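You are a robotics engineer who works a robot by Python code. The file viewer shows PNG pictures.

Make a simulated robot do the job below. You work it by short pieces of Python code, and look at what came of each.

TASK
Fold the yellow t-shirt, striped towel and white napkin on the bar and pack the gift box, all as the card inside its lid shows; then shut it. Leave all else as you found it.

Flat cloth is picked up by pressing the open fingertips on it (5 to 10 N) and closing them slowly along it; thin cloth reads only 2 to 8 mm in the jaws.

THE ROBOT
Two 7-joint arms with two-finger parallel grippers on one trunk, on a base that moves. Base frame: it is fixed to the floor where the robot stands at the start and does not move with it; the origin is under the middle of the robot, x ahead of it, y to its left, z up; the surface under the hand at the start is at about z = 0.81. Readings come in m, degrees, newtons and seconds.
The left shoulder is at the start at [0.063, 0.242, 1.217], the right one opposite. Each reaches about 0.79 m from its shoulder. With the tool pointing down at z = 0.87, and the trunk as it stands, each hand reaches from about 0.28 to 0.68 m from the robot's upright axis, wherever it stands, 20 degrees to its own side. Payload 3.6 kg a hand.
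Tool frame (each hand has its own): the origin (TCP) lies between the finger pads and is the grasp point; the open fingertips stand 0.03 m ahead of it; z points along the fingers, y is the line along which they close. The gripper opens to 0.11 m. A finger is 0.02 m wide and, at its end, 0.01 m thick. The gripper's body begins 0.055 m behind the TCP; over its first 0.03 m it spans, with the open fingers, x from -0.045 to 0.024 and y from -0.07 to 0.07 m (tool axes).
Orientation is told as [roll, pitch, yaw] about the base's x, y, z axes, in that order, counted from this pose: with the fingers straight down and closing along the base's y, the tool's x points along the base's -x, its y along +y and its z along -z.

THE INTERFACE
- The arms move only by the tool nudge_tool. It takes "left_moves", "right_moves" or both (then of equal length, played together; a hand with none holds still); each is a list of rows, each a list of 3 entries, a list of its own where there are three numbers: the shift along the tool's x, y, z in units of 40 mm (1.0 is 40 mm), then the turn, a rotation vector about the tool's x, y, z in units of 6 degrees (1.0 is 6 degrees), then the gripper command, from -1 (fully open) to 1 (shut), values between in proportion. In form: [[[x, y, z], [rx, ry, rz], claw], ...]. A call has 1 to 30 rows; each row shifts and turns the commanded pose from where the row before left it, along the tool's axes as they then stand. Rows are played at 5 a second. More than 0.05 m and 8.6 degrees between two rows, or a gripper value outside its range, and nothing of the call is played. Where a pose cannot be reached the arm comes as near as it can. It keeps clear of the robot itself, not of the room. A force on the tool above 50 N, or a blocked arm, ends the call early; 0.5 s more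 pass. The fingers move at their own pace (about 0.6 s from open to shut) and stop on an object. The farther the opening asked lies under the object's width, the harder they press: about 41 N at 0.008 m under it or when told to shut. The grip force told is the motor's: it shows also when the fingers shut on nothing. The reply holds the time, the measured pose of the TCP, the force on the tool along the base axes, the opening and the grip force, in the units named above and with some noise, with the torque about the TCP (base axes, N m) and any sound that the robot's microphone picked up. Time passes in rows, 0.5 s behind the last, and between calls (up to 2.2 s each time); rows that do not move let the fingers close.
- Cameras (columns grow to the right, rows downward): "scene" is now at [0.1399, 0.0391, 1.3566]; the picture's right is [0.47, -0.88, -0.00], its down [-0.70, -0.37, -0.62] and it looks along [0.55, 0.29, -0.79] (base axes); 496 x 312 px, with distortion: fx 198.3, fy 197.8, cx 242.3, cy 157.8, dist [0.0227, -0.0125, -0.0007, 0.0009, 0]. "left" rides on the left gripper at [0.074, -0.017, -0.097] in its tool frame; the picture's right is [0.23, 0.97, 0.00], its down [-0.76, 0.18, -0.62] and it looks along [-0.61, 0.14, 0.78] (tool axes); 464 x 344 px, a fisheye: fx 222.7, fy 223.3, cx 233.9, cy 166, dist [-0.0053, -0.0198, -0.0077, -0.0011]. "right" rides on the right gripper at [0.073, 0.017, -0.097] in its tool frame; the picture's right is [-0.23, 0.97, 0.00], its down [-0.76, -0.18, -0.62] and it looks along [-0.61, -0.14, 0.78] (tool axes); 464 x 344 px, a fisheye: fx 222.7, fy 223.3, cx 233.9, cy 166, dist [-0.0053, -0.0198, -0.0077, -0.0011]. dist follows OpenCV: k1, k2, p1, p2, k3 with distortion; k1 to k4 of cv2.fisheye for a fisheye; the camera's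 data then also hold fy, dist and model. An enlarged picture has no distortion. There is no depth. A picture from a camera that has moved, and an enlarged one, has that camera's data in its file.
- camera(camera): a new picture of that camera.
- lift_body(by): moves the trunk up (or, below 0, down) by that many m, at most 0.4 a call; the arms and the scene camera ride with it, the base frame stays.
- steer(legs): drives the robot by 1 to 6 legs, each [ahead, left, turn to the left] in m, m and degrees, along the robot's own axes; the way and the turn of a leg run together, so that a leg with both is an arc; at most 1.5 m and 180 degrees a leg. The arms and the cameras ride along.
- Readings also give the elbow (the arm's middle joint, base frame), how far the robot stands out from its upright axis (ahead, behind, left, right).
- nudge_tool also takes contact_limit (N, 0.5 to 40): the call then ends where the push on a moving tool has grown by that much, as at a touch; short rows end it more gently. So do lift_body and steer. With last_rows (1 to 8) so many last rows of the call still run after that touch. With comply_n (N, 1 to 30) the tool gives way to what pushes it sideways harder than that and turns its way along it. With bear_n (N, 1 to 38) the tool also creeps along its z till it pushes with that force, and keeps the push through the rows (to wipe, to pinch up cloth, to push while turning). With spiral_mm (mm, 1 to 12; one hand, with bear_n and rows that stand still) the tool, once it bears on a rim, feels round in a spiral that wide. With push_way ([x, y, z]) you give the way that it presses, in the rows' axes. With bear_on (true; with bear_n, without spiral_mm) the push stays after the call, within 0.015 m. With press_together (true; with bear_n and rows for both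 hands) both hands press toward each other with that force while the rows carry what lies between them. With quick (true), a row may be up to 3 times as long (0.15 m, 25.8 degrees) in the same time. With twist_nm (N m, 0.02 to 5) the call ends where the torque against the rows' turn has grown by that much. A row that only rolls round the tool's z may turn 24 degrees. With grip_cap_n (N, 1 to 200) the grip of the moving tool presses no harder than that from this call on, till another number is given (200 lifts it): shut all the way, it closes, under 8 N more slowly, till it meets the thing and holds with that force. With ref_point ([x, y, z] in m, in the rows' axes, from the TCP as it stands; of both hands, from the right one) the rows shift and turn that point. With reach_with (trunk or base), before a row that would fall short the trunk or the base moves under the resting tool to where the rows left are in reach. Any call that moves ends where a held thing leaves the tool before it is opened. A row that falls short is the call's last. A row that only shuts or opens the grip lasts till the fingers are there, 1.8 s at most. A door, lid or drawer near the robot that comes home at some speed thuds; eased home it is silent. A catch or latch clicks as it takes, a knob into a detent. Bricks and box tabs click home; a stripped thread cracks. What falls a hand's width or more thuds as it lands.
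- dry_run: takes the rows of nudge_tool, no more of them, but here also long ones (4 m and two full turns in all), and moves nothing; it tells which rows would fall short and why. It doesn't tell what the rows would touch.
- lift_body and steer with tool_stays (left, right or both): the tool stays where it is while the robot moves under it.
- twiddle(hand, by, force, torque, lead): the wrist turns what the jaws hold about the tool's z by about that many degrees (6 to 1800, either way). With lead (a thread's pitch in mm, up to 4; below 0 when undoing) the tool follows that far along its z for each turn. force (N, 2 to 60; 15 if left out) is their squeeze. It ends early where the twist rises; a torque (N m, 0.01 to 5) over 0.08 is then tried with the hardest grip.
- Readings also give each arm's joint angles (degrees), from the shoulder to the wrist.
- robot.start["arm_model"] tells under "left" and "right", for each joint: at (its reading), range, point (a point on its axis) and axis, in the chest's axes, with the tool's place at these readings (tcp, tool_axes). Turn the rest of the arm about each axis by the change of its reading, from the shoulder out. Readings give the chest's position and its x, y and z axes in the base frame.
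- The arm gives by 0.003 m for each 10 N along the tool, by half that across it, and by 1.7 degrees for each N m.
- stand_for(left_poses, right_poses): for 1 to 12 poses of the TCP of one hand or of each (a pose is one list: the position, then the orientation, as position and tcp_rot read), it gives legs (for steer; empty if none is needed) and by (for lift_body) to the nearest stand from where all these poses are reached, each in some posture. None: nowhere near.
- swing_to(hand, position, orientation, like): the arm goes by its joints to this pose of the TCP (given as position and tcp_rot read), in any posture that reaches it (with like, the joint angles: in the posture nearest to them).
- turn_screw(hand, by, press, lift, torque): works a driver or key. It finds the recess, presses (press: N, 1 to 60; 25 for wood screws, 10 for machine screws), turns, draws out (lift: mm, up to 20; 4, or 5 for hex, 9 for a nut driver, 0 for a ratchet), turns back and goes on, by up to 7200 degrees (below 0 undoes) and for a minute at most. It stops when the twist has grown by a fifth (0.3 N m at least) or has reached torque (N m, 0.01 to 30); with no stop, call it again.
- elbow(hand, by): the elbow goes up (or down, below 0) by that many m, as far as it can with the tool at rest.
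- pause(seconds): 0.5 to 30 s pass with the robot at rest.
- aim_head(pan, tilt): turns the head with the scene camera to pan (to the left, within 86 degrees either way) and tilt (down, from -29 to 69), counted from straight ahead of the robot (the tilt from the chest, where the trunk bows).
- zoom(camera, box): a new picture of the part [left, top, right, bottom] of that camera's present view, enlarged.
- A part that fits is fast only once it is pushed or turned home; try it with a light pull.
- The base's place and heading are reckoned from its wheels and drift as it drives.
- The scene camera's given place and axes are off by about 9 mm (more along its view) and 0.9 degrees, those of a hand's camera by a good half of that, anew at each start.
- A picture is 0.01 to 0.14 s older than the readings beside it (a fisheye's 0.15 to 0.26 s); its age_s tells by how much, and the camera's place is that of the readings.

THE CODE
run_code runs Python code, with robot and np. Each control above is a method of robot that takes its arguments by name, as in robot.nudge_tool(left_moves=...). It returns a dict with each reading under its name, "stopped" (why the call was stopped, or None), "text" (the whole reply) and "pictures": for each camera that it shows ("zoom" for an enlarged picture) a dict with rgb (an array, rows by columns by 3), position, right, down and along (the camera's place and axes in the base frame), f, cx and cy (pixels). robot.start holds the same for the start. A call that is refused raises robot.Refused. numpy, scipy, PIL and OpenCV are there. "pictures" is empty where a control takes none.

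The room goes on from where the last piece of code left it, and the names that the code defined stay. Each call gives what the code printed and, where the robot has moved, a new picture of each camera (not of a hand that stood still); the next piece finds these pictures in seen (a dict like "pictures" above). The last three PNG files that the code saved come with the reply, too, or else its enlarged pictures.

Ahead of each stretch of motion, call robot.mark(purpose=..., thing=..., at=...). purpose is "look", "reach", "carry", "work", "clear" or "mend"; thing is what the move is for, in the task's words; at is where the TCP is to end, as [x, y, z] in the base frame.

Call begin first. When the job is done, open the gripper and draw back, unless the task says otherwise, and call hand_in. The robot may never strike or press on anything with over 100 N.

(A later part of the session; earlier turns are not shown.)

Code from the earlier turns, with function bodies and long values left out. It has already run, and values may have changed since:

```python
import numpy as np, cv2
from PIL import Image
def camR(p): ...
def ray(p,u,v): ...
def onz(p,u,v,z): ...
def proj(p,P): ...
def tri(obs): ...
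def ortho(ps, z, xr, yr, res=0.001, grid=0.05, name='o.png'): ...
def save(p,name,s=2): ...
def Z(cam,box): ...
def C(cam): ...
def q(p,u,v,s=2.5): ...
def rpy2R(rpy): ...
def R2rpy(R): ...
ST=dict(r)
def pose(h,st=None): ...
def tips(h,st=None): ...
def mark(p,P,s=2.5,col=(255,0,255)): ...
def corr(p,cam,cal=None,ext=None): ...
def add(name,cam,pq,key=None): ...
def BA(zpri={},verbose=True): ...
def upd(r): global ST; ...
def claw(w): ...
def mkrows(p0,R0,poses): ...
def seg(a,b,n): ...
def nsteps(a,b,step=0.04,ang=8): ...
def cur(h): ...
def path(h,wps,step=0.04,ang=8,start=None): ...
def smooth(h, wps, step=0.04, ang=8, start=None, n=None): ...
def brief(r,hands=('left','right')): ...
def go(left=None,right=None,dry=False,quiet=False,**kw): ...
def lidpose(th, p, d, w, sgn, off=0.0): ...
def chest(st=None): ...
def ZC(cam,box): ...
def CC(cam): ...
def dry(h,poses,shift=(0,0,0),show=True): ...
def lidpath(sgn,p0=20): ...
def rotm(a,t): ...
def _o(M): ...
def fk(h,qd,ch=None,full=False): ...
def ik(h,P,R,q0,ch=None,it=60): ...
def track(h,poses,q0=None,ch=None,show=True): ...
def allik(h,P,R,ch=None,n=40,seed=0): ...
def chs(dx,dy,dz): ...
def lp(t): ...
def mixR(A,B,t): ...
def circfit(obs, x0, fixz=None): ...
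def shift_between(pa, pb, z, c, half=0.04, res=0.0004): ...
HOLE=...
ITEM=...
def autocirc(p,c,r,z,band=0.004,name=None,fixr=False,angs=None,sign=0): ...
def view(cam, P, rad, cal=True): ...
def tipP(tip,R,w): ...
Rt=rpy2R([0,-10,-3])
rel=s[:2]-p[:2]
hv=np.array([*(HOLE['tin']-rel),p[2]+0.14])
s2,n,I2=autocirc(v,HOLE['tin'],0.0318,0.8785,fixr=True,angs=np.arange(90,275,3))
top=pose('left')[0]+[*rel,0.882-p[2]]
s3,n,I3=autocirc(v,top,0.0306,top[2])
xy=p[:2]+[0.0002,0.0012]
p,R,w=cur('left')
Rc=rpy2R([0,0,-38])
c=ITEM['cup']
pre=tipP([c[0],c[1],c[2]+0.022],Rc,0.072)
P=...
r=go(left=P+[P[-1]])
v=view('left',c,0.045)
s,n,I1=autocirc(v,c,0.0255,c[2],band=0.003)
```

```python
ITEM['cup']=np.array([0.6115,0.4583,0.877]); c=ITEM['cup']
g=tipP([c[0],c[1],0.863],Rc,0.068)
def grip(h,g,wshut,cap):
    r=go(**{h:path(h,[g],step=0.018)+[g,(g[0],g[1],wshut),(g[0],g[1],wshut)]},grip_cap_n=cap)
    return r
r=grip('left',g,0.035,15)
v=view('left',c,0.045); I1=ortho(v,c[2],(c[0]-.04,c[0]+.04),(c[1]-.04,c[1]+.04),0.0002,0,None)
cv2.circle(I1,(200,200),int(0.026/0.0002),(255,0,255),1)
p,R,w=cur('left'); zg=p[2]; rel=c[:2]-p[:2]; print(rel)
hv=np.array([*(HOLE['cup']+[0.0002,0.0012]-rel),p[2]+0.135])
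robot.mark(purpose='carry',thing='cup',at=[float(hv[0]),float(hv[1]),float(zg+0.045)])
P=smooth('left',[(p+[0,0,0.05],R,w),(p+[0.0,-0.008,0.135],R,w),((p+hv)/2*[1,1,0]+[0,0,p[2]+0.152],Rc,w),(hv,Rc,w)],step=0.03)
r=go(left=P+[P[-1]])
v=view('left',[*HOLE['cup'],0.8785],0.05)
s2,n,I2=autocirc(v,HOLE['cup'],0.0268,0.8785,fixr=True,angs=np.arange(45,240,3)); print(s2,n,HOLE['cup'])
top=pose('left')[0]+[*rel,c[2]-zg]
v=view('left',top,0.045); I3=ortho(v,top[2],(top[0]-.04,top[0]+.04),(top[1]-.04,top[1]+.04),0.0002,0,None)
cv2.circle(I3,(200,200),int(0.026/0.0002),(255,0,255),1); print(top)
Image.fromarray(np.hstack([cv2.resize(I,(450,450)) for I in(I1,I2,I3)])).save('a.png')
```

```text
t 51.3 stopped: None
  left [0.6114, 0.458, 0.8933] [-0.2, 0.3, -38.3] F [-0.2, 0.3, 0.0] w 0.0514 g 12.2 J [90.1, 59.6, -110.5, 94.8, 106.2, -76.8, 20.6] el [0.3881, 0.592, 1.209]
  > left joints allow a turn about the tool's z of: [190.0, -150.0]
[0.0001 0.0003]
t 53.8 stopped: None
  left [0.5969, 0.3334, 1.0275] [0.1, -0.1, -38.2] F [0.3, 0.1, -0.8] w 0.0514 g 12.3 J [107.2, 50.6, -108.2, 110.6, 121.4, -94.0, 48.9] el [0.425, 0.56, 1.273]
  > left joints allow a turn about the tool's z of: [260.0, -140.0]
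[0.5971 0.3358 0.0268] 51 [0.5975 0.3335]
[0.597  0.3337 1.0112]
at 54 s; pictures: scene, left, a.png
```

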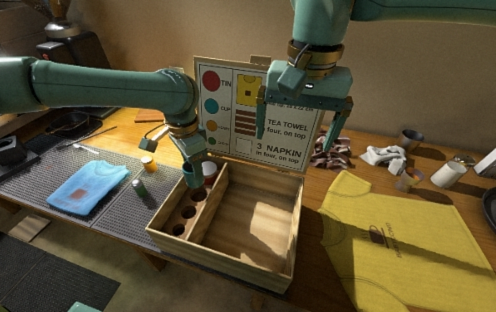

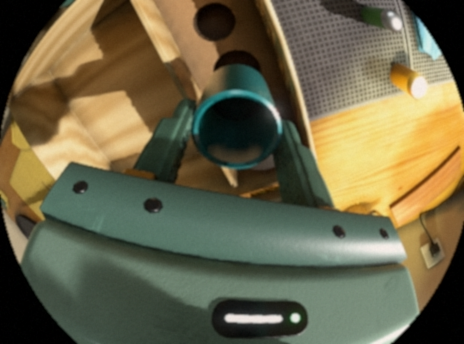

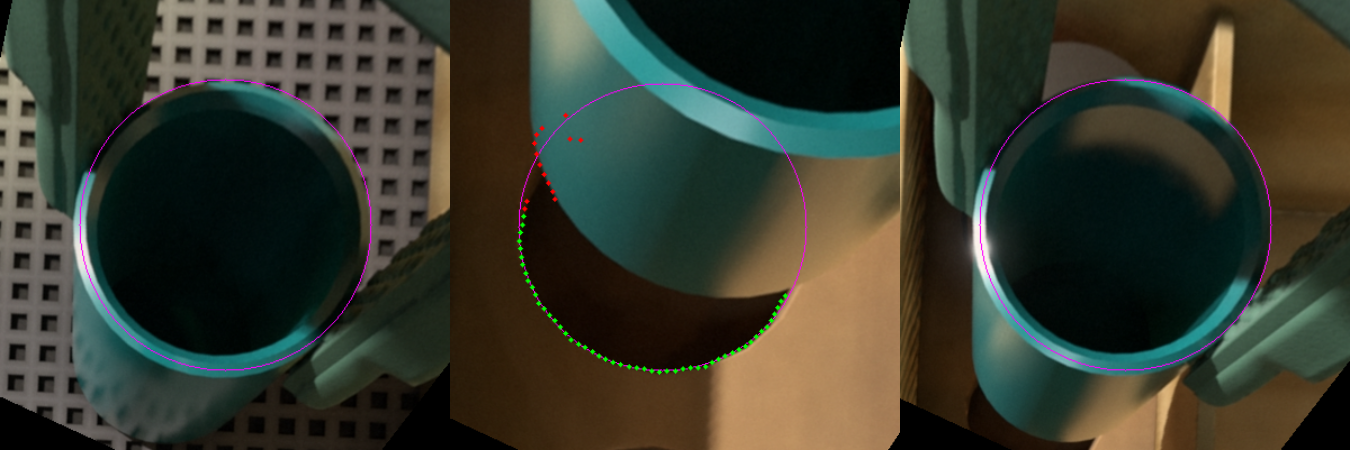

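```python
def insert(xy,R,zg,w):
    a=(np.array([*xy,zg+0.071]),R,w)
    r=go(left=path('left',[a],step=0.025)+[a],quiet=True); print(r['left_position'],r['left_contact_force'],r['stopped'])
    r=go(left=path('left',[(np.array([*xy,zg+0.038]),R,w)],step=0.004),contact_limit=3.5)
    print('bottom z',0.816+pose('left')[0][2]-zg)
p,R,w=cur('left')
insert(p[:2]+[0.0,0.0013],Rc,zg,w)
```

```text
[0.5974, 0.3351, 0.9638] [0.0, 0.1, -0.8] None
t 57.1 stopped: stopped in row 9 (left hand): the force on the tool changed by as much as was asked; the commanded pose now lies on the row's line, as far along as the tool got
  left [0.5967, 0.3343, 0.9393] [0.1, -0.1, -37.7] F [0.1, 0.0, -0.8] w 0.0514 g 12.5 J [95.0, 48.9, -109.3, 106.9, 107.6, -84.3, 46.3] el [0.4329, 0.553, 1.2261]
  > left joints allow a turn about the tool's z of: [220.0, -130.0]
  > stopped in row 9 (left hand): the force on the tool changed by as much as was asked; the commanded pose now lies on the row's line, as far along as the tool got
bottom z 0.8620000000000001
at 57 s; pictures: scene, left
```

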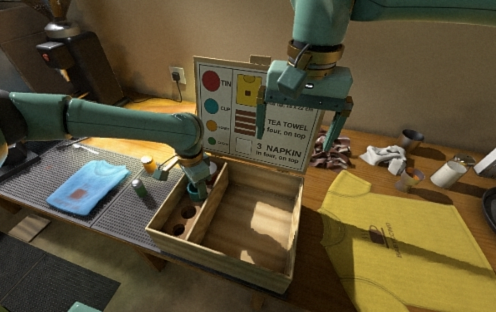

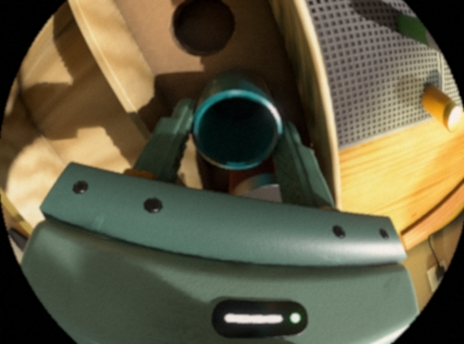

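```python
p,R,w=cur('left')
robot.mark(purpose='clear',thing='cup',at=list(map(float,p+[0,0,0.05])))
r=go(left=[(p,R,0.059)],quiet=True); print(r['left_width'],r['left_contact_force'])
Rh=rpy2R([0,-8,-3]); c=ITEM['honey']
pre=tipP([c[0],c[1],c[2]+0.022],Rh,0.064)
robot.mark(purpose='reach',thing='honey jar',at=[float(c[0]),float(c[1]),0.888])
P=smooth('left',[(p+[0,0,0.035],R,0.059),(p+[0.008,0.025,0.07],R,0.06),(np.array([0.655,0.48,0.995]),mixR(R,Rh,0.7),0.064),(pre[0]+[-0.003,-0.01,0.03],Rh,0.064),pre],step=0.035,ang=7)
t=dry('left',P+[tipP([c[0],c[1],0.856],Rh,0.064)])
if 'every' in t:
    r=go(left=P+[P[-1]])
    v=view('left',c,0.04); s,n,I1=autocirc(v,c,0.0196,c[2],band=0.004); print(s,n,c,v['position'])
    Image.fromarray(I1).save('a.png'); save(v,'c.png',1.5)
    save(view('scene',[0.6,0.33,0.9],0.14),'b.png',2)
```

```text
0.0584 [-0.2, 0.0, 0.3]
every row is in reach
t 61.1 stopped: None
  left [0.696, 0.5862, 0.9234] [0.0, -8.0, -3.4] F [-0.1, -0.2, -0.1] w 0.0644 g 0.0 J [88.2, 57.8, -103.6, 63.6, 115.4, -73.2, 22.7] el [0.3949, 0.585, 1.207]
  > left joints allow a turn about the tool's z of: [200.0, -160.0]
[0.7    0.5898 0.02  ] 61 [0.6992 0.5861 0.871 ] [0.6187 0.5758 1.0082]
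at 61 s; pictures: scene, left, a.png, c.png, b.png
```

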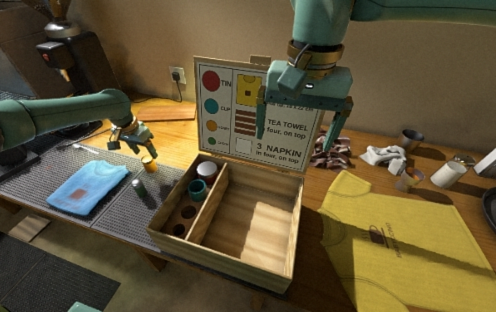

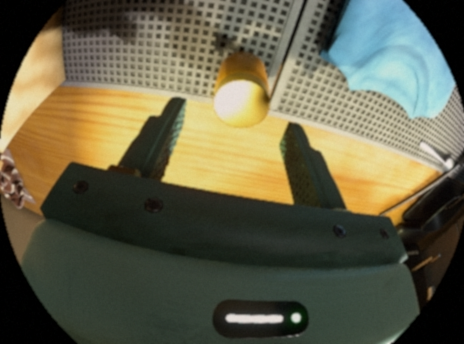

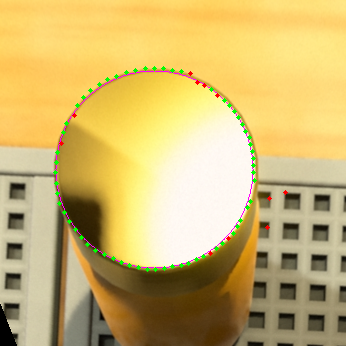

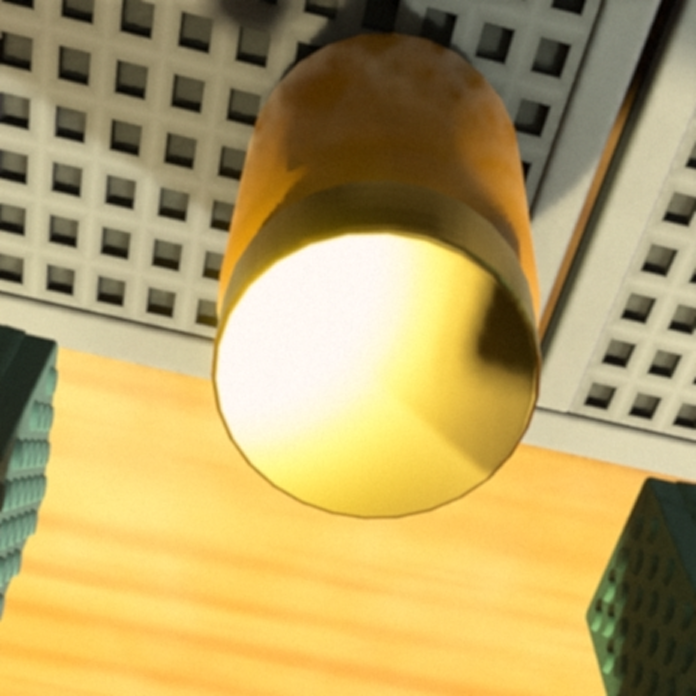

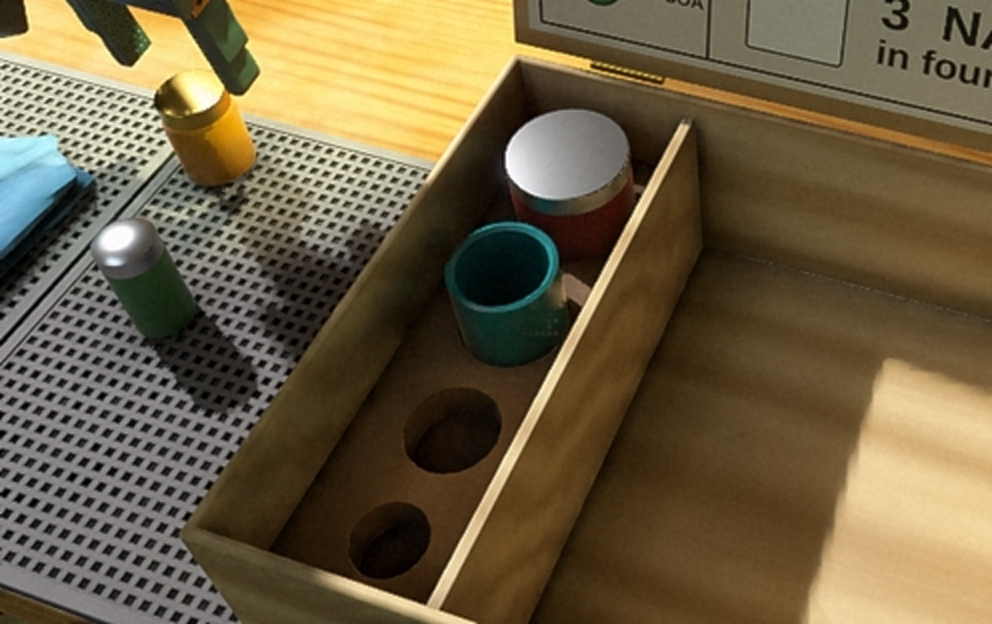

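```python
ITEM['honey']=np.array([0.700,0.5896,0.871]); c=ITEM['honey']
g=tipP([c[0]+0.001,c[1],0.856],Rh,0.06)
r=grip('left',g,0.025,15)
v=view('left',c,0.04); s,n,I1=autocirc(v,c,0.0200,c[2],band=0.003); print(s,n)
p,R,w=cur('left'); zg=p[2]; rel=s[:2]-p[:2]; print(rel)
hv=np.array([*(HOLE['honey']+[0.0,0.0015]-rel),p[2]+0.135])
robot.mark(purpose='carry',thing='honey jar',at=[float(hv[0]),float(hv[1]),float(zg+0.045)])
P=smooth('left',[(p+[-0.003,-0.005,0.05],Rh,w),(p+[-0.05,-0.09,0.135],Rh,w),(np.array([0.575,0.40,p[2]+0.152]),Rh,w),(hv,Rh,w)],step=0.035)
r=go(left=P+[P[-1]])
v=view('left',[*HOLE['honey'],0.8785],0.045)
s2,n,I2=autocirc(v,HOLE['honey'],0.0219,0.8785,fixr=True,angs=np.arange(80,285,3)); print(s2,n,HOLE['honey'])
top=pose('left')[0]+[*rel,c[2]-zg]
v=view('left',top,0.04); s3,n,I3=autocirc(v,top,0.0200,top[2],band=0.003); print(s3,n,top)
Image.fromarray(np.hstack([cv2.resize(I,(450,450)) for I in(I1,I2,I3)])).save('a.png')
```

```text
t 64.3 stopped: None
  left [0.6972, 0.5893, 0.8859] [-0.2, -7.7, -2.9] F [0.1, 0.2, 0.0] w 0.0413 g 12.7 J [82.8, 54.6, -102.3, 57.4, 115.3, -69.0, 18.6] el [0.4051, 0.5739, 1.1869]
  > left joints allow a turn about the tool's z of: [190.0, -160.0]
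[0.701  0.5897 0.0199] 42
[0.0038 0.0004]
t 67.3 stopped: None
  left [0.5296, 0.3374, 1.0193] [0.1, -8.1, -3.0] F [0.0, 0.2, -1.1] w 0.0413 g 12.3 J [108.5, 60.6, -110.8, 132.2, 106.8, -90.4, 96.6] el [0.383, 0.5951, 1.266]
  > left joints allow a turn about the tool's z of: [270.0, -80.0]
[0.5344 0.3393 0.0219] 66 [0.5341 0.3368]
[0.5337 0.3383 0.0203] 48 [0.5334 0.3378 1.0044]
at 67 s; pictures: scene, left, a.png
```

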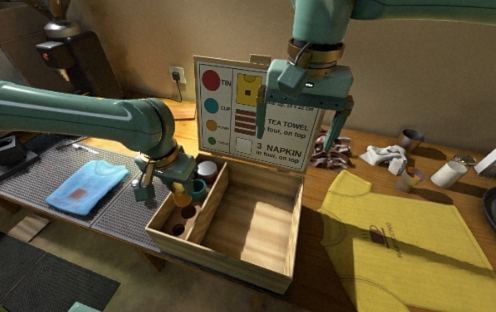

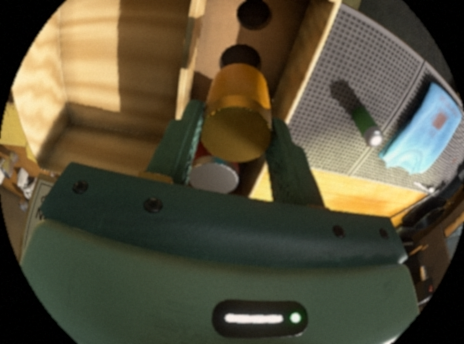

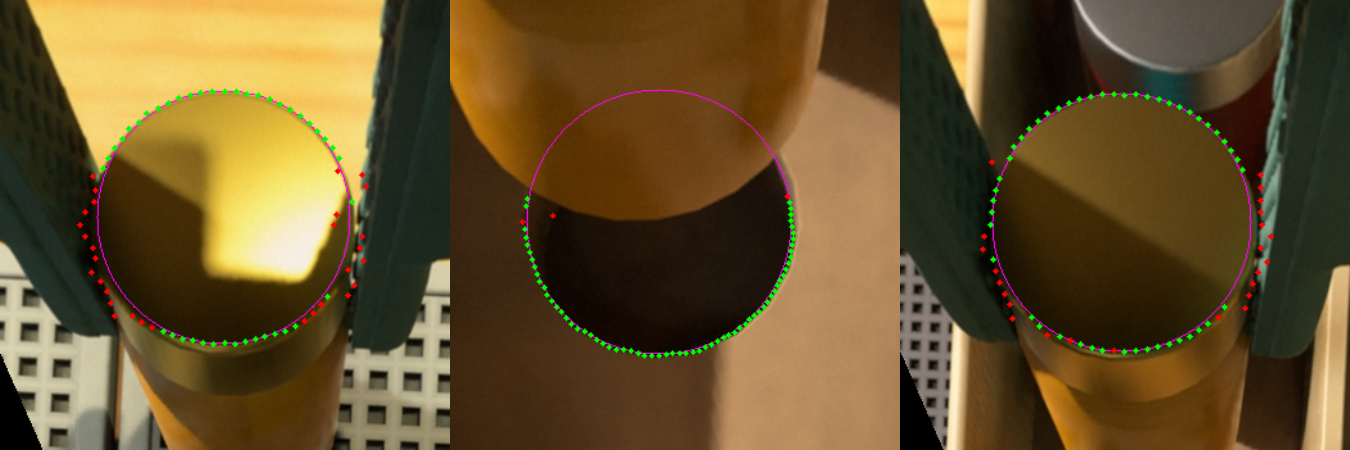

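```python
p,R,w=cur('left')
insert(p[:2]+[0.0009,0.0005],Rh,zg,w)
```

```text
[0.5311, 0.3374, 0.9563] [-0.2, -0.1, -0.9] None
t 69.5 stopped: stopped in row 3 (left hand): the force on the tool changed by as much as was asked; the commanded pose now lies on the row's line, as far along as the tool got
  left [0.531, 0.3376, 0.9532] [0.1, -8.1, -3.0] F [0.3, 0.1, -0.4] w 0.0413 g 12.1 J [97.8, 58.8, -112.9, 128.9, 92.9, -83.4, 95.8] el [0.393, 0.5903, 1.2322]
  > left joints allow a turn about the tool's z of: [260.0, -70.0]
  > stopped in row 3 (left hand): the force on the tool changed by as much as was asked; the commanded pose now lies on the row's line, as far along as the tool got
bottom z 0.8833000000000001
at 70 s; pictures: scene, left
```

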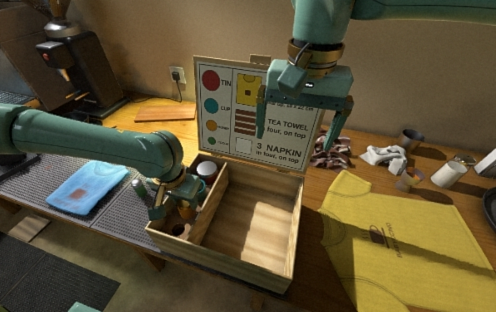

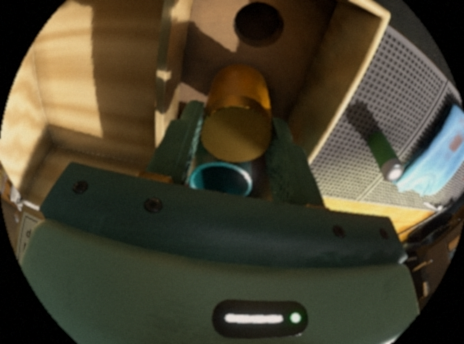

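```python
print(ST['left_ft_torque'])
H3=np.array([0.5344,0.339,0.8785])
v=view('left',H3,0.04); 
cir=lambda c,r:[np.array(c)+[r*np.cos(t),r*np.sin(t),0] for t in np.linspace(0,6.28,24)]
im=mark(v,cir(H3,0.0219),2); im=np.clip(im.astype(float)*1.8,0,255).astype(np.uint8); Image.fromarray(im).save('a.png')
v2=view('scene',H3,0.04); im=mark(v2,cir(H3,0.0219),2); im=np.clip(im.astype(float)*1.8,0,255).astype(np.uint8);Image.fromarray(im).save('b.png')
v3=view('left',[*HOLE['cocoa'],0.8785],0.035); s,n,I=autocirc(v3,HOLE['cocoa'],0.0169,0.8785); print(s,n,HOLE['cocoa']); Image.fromarray(I).save('c.png')
```

```text
[-0.01, 0.0, 0.01]
[0.4797 0.342  0.0173] 70 [0.4791 0.3388]
at 70 s; pictures: a.png, b.png, c.png
```

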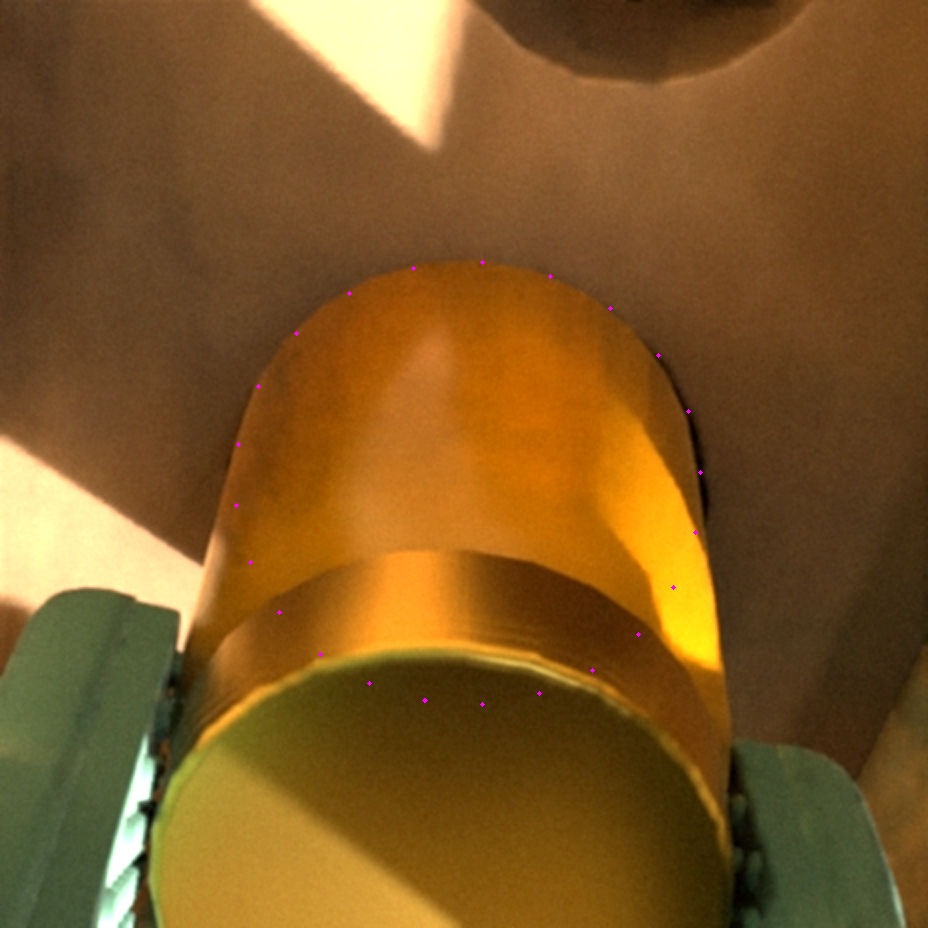

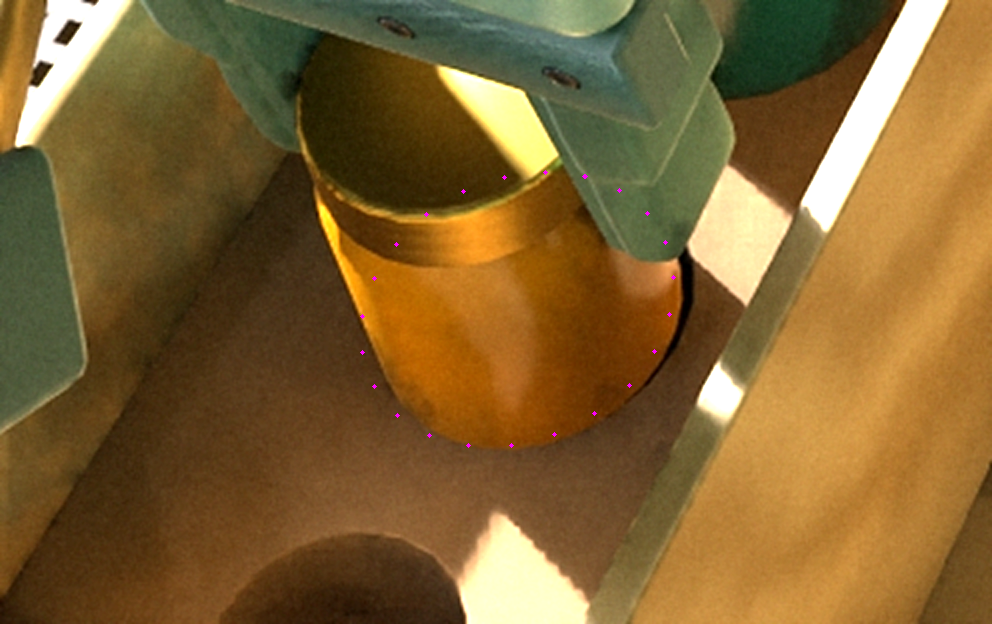

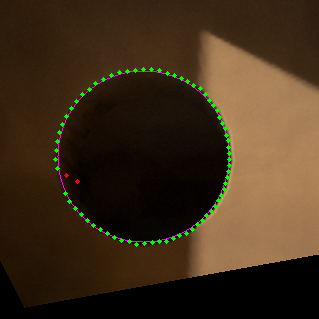

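```python
p,R,w=cur('left'); xy=p[:2]+[0.0021,0.0006]
P=[(np.array([*xy,p[2]+0.0005]),R,w)]*2
P+=seg(P[-1],(np.array([*xy,zg+0.038]),R,w),8)
r=go(left=P,contact_limit=3.5); print('bottom z',0.816+pose('left')[0][2]-zg)
```

```text
t 71.9 stopped: stopped in row 10 (left hand): the force on the tool changed by as much as was asked; the commanded pose now lies on the row's line, as far along as the tool got
  left [0.5328, 0.3383, 0.9328] [0.1, -8.1, -3.0] F [0.1, -0.1, -1.0] w 0.0413 g 12.5 J [94.6, 58.0, -113.2, 126.9, 89.2, -81.2, 95.0] el [0.396, 0.5869, 1.2221]
  > left joints allow a turn about the tool's z of: [260.0, -70.0]
  > stopped in row 10 (left hand): the force on the tool changed by as much as was asked; the commanded pose now lies on the row's line, as far along as the tool got
bottom z 0.8628999999999999
at 72 s; pictures: scene, left
```

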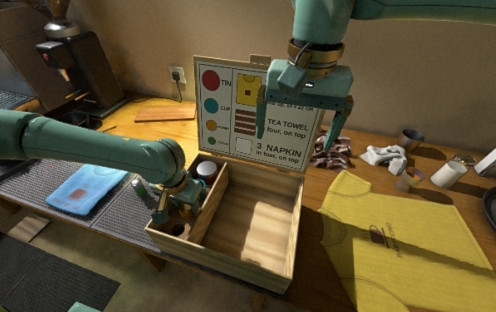

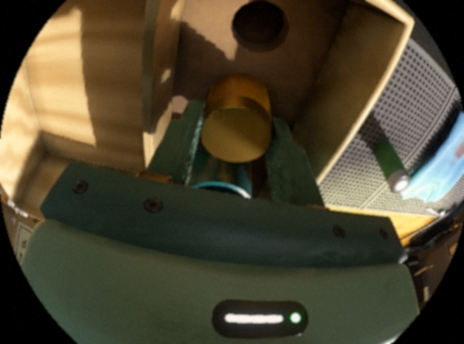

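```python
p,R,w=cur('left')
robot.mark(purpose='clear',thing='honey jar',at=list(map(float,p+[0,0,0.05])))
r=go(left=[(p,R,0.049)],quiet=True); print(r['left_width'],r['left_contact_force'])
Rk=rpy2R([0,0,-3]); c=np.array([0.587,0.5485,0.885])
pre=tipP([c[0],c[1],0.905],Rk,0.054)
robot.mark(purpose='reach',thing='cocoa shaker',at=[float(c[0]),float(c[1]),0.895])
P=smooth('left',[(p+[0,0,0.04],R,0.049),(p+[0.008,0.025,0.075],R,0.05),(np.array([0.565,0.46,1.0]),Rk,0.054),(pre[0]+[-0.002,-0.01,0.025],Rk,0.054),pre],step=0.035,ang=7)
t=dry('left',P+[tipP([c[0],c[1],0.865],Rk,0.054),tipP([c[0],c[1],1.0],Rk,0.054),tipP([0.48,0.342,1.0],Rk,0.054),tipP([0.48,0.342,0.91],Rk,0.054)])
if 'every' in t:
    r=go(left=P+[P[-1]])
    v=view('left',[c[0],c[1],0.85],0.055)
    I=[ortho(v,z,(c[0]-.04,c[0]+.04),(c[1]-.04,c[1]+.04),0.0002,0.01,None) for z in(0.816,0.872)]
    for i in I: cv2.circle(i,(200,200),75,(255,0,255),1)
    Image.fromarray(np.hstack(I)).save('a.png')
    save(view('scene',[0.55,0.42,0.9],0.14),'b.png',2)
```

```text
0.0493 [0.1, 0.0, 0.3]
every row is in reach
t 75.2 stopped: None
  left [0.5869, 0.5489, 0.9346] [-0.1, 0.1, -3.2] F [0.0, -0.1, 0.3] w 0.0522 g 0.0 J [96.9, 72.6, -111.7, 95.0, 112.0, -81.9, 43.2] el [0.3279, 0.6269, 1.2279]
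  > left joints allow a turn about the tool's z of: [210.0, -130.0]
at 75 s; pictures: scene, left, a.png, b.png
```

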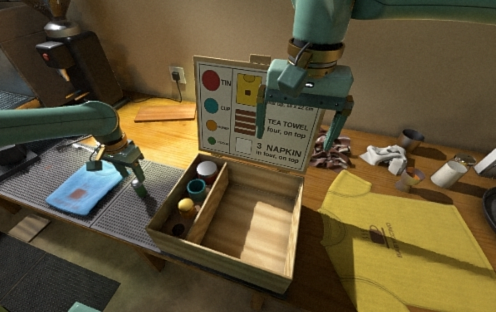

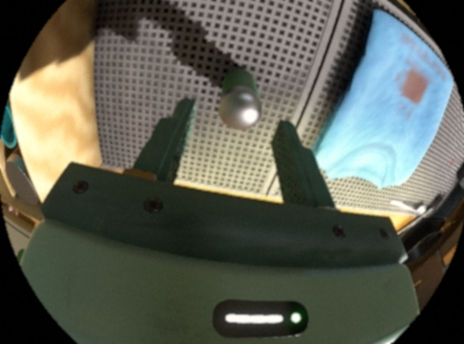

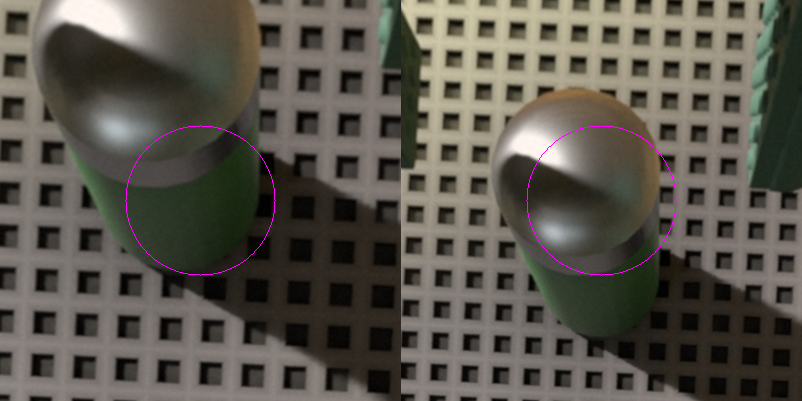

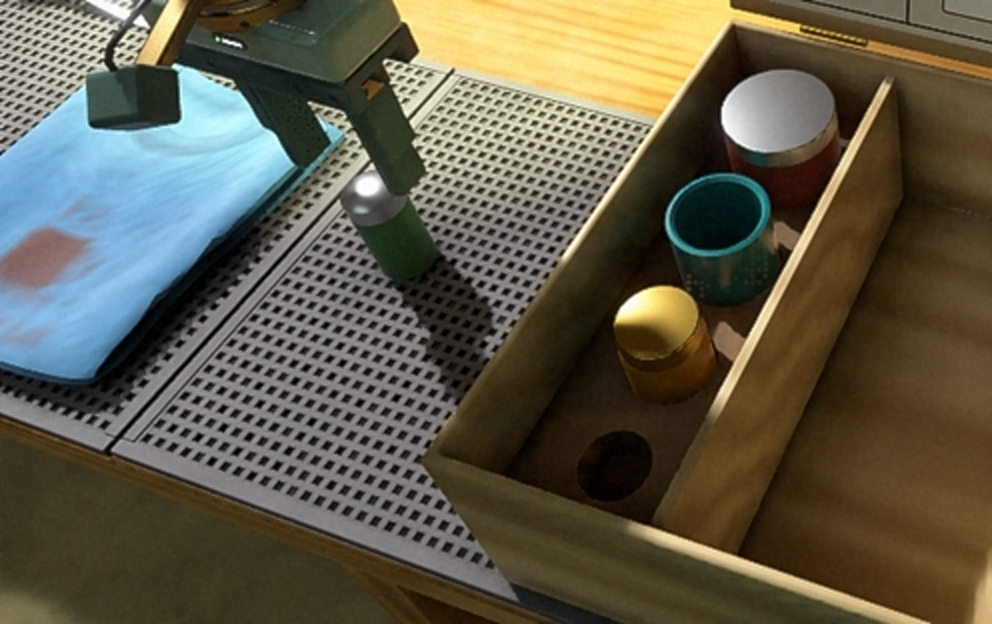

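```python
c=np.array([0.5872,0.5518,0.872])
g=tipP([c[0],c[1],0.865],Rk,0.05)
r=grip('left',g,0.015,15)
p,R,w=cur('left'); zg=p[2]; rel=c[:2]-p[:2]; print(rel)
HOLE['cocoa']=np.array([0.4797,0.342])
hv=np.array([*(HOLE['cocoa']+[0.0005,0]-rel),p[2]+0.135])
robot.mark(purpose='carry',thing='cocoa shaker',at=[float(hv[0]),float(hv[1]),float(zg+0.045)])
P=smooth('left',[(p+[-0.002,-0.004,0.05],Rk,w),(p+[-0.03,-0.07,0.135],Rk,w),(np.array([0.505,0.39,p[2]+0.15]),Rk,w),(hv,Rk,w),(hv-[0,0,0.04],Rk,w)],step=0.035)
t=dry('left',P)
r=go(left=P+[P[-1]])
v=view('left',[*HOLE['cocoa'],0.8785],0.04)
s2,n,I2=autocirc(v,HOLE['cocoa'],0.0171,0.8785,fixr=True,angs=np.arange(90,275,3)); print(s2,n,HOLE['cocoa'])
bt=pose('left')[0]+[*rel,0.816-zg]; print(bt)
I3=ortho(v,bt[2],(bt[0]-.03,bt[0]+.03),(bt[1]-.03,bt[1]+.03),0.00015,0,None); cv2.circle(I3,(200,200),100,(255,0,255),1)
Image.fromarray(np.clip(np.hstack([cv2.resize(I,(500,500)) for I in(I2,I3)])*1.7,0,255).astype(np.uint8)).save('a.png')
```

```text
t 78.2 stopped: None
  left [0.5875, 0.5518, 0.8955] [-0.1, 0.1, -2.7] F [-0.1, 0.1, -0.1] w 0.0311 g 12.3 J [91.0, 70.3, -111.9, 91.1, 108.6, -74.9, 40.2] el [0.3379, 0.6209, 1.2149]
  > left joints allow a turn about the tool's z of: [210.0, -130.0]
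[-0.0003  0.    ]
every row is in reach
t 81.0 stopped: None
  left [0.4795, 0.3419, 0.9897] [0.1, 0.1, -3.0] F [-0.2, 0.2, -0.5] w 0.0311 g 12.0 J [103.6, 63.0, -111.7, 136.2, 109.0, -92.4, 98.4] el [0.3741, 0.602, 1.2479]
  > left joints allow a turn about the tool's z of: [270.0, -70.0]
[0.48   0.3408 0.0171] 58 [0.4797 0.342 ]
[0.4792 0.3419 0.9102]
at 81 s; pictures: scene, left, a.png
```

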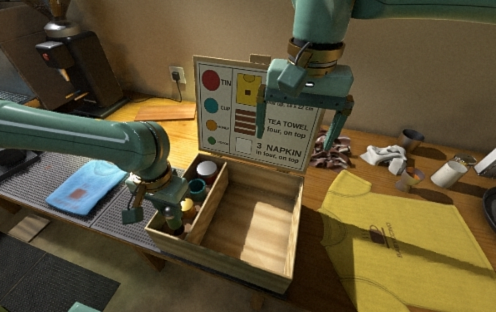

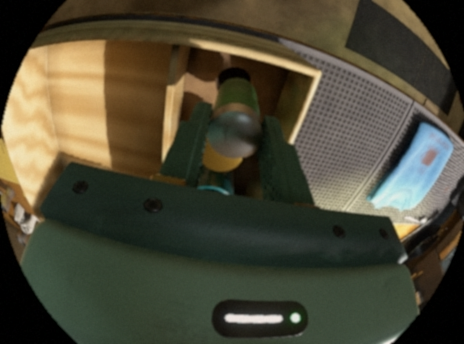

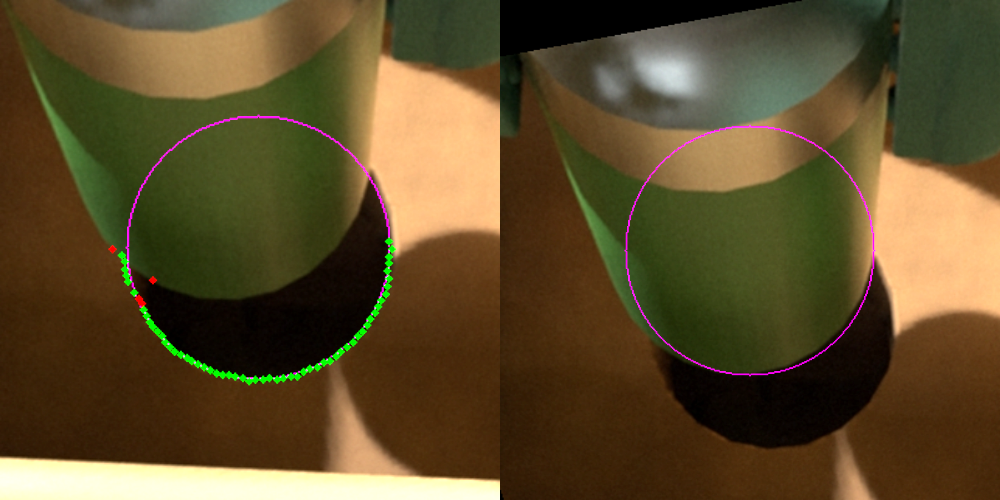

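```python
p,R,w=cur('left')
insert(p[:2]+[0.0007,-0.001],Rk,zg,w)
```

```text
[0.4805, 0.3409, 0.966] [0.0, 0.2, -0.4] None
t 83.0 stopped: stopped in row 3 (left hand): the force on the tool changed by as much as was asked; the commanded pose now lies on the row's line, as far along as the tool got
  left [0.4801, 0.3408, 0.9603] [0.2, -0.3, -3.0] F [-0.6, 0.0, -0.2] w 0.0311 g 12.1 J [98.5, 61.9, -112.7, 134.9, 101.9, -89.2, 98.3] el [0.3789, 0.599, 1.2329]
  > left joints allow a turn about the tool's z of: [270.0, -70.0]
  > stopped in row 3 (left hand): the force on the tool changed by as much as was asked; the commanded pose now lies on the row's line, as far along as the tool got
bottom z 0.8808
at 83 s; pictures: scene, left
```

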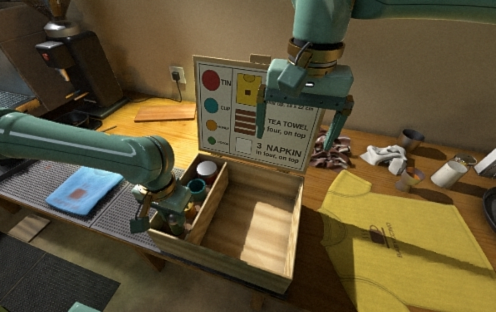

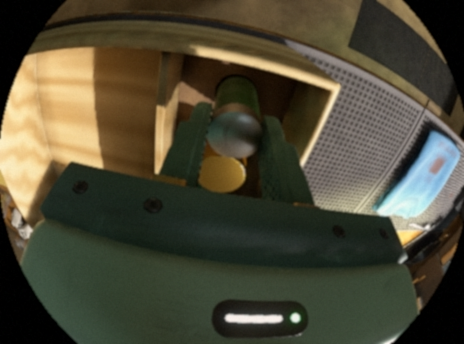

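```python
H3=np.array([0.480,0.341,0.8785])
v=view('left',H3,0.03); I=ortho(v,0.8785,(H3[0]-.03,H3[0]+.03),(H3[1]-.03,H3[1]+.03),0.0001,0,None)
Image.fromarray(np.clip(I*2.5,0,255).astype(np.uint8)).save('a.png')
v2=view('scene',H3,0.035); Image.fromarray(np.clip(mark(v2,[H3],2)*2.2,0,255).astype(np.uint8)).save('b.png')
v3=view('right',H3,0.035); Image.fromarray(np.clip(mark(v3,[H3],1.5)*2.2,0,255).astype(np.uint8)).save('c.png')
```

```text
at 83 s; pictures: a.png, b.png, c.png
```

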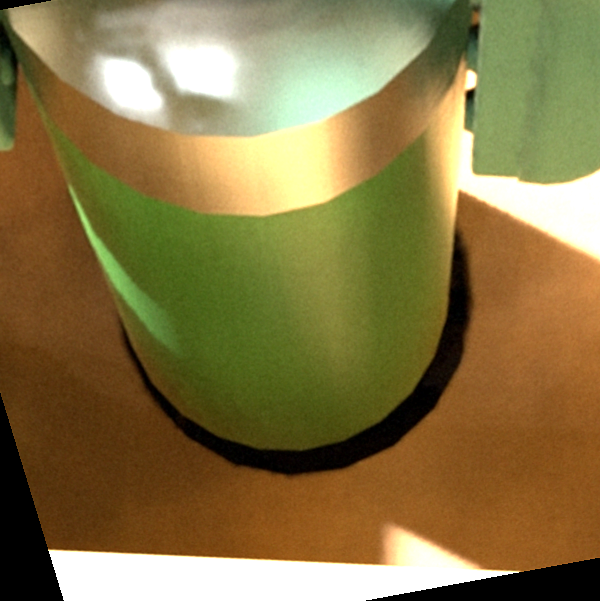

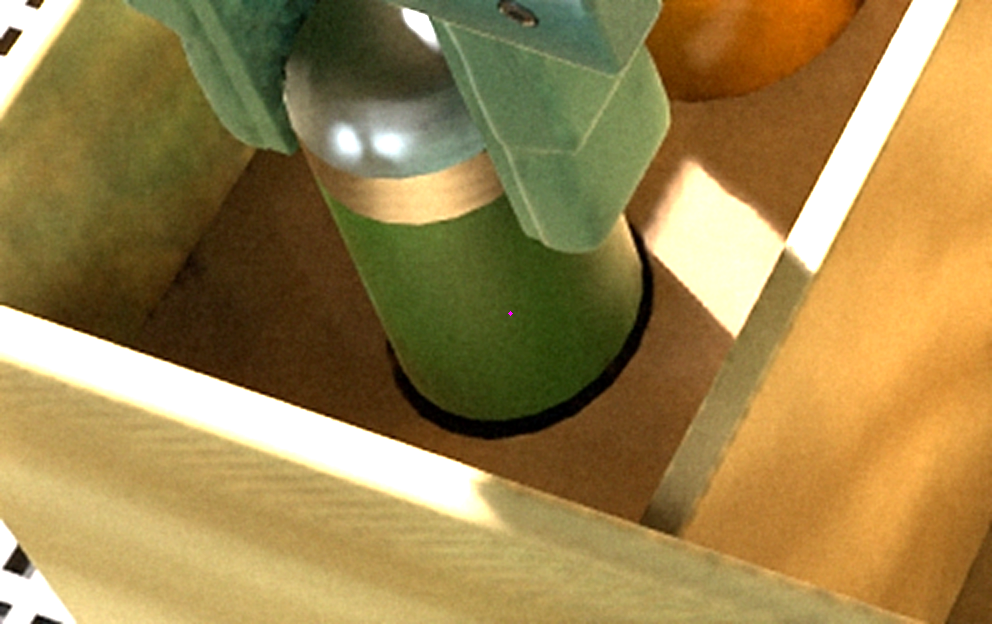

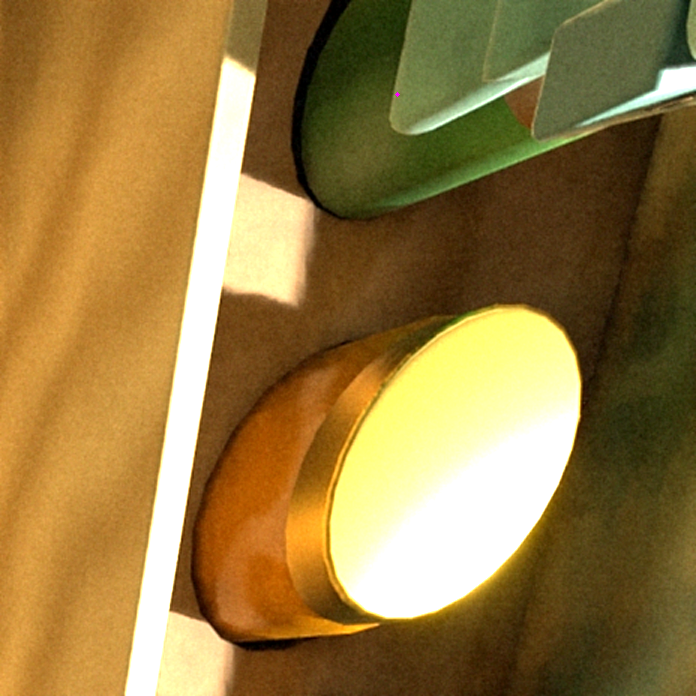

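```python
p,R,w=cur('left'); xy=p[:2]+[-0.0009,-0.0007]
P=[(np.array([*xy,p[2]+0.0005]),Rk,w)]*2
P+=seg(P[-1],(np.array([*xy,zg+0.038]),Rk,w),8)
r=go(left=P,contact_limit=3.5); print('bottom z',0.816+pose('left')[0][2]-zg)
```

```text
t 85.4 stopped: stopped in row 10 (left hand): the force on the tool changed by as much as was asked; the commanded pose now lies on the row's line, as far along as the tool got
  left [0.4801, 0.3397, 0.9416] [0.1, 0.2, -3.0] F [0.0, -0.1, -0.5] w 0.0311 g 12.5 J [95.4, 60.9, -113.2, 133.2, 98.7, -87.2, 97.6] el [0.3829, 0.5959, 1.224]
  > left joints allow a turn about the tool's z of: [270.0, -70.0]
  > stopped in row 10 (left hand): the force on the tool changed by as much as was asked; the commanded pose now lies on the row's line, as far along as the tool got
bottom z 0.8621000000000001
at 85 s; pictures: scene, left
```

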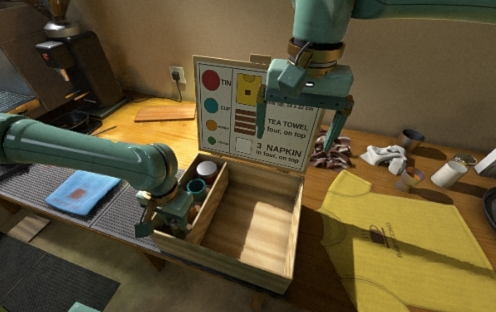

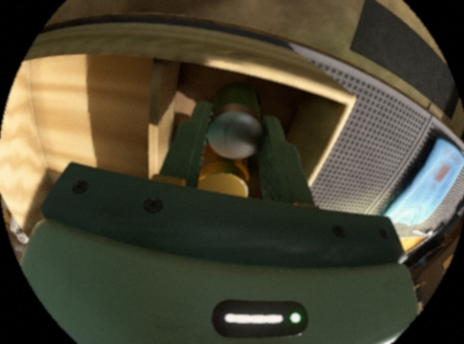

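```python
p,R,w=cur('left')
robot.mark(purpose='clear',thing='cocoa shaker',at=[0.52,0.36,1.08])
r=go(left=[(p,R,0.04)],quiet=True)
r=go(left=smooth('left',[(p+[0,0,0.045],R,0.04),(np.array([0.52,0.36,1.08]),R,0.05)],step=0.04))
save(view('scene',[0.58,0.33,0.9],0.16),'b.png',2)
v=view('right',[0.63,-0.08,0.815],0.10); save(v,'a.png',2.5)
v=view('right',[0.44,-0.18,0.815],0.09); save(v,'c.png',2.5)
```

```text
t 87.3 stopped: None
  left [0.5202, 0.3608, 1.0804] [-0.2, 0.0, -3.0] F [0.0, 0.1, -0.1] w 0.05 g 0.1 J [116.2, 63.9, -106.1, 128.2, 131.0, -104.1, 92.8] el [0.3639, 0.605, 1.285]
  > left joints allow a turn about the tool's z of: [300.0, -90.0]
at 87 s; pictures: scene, left, b.png, a.png, c.png
```

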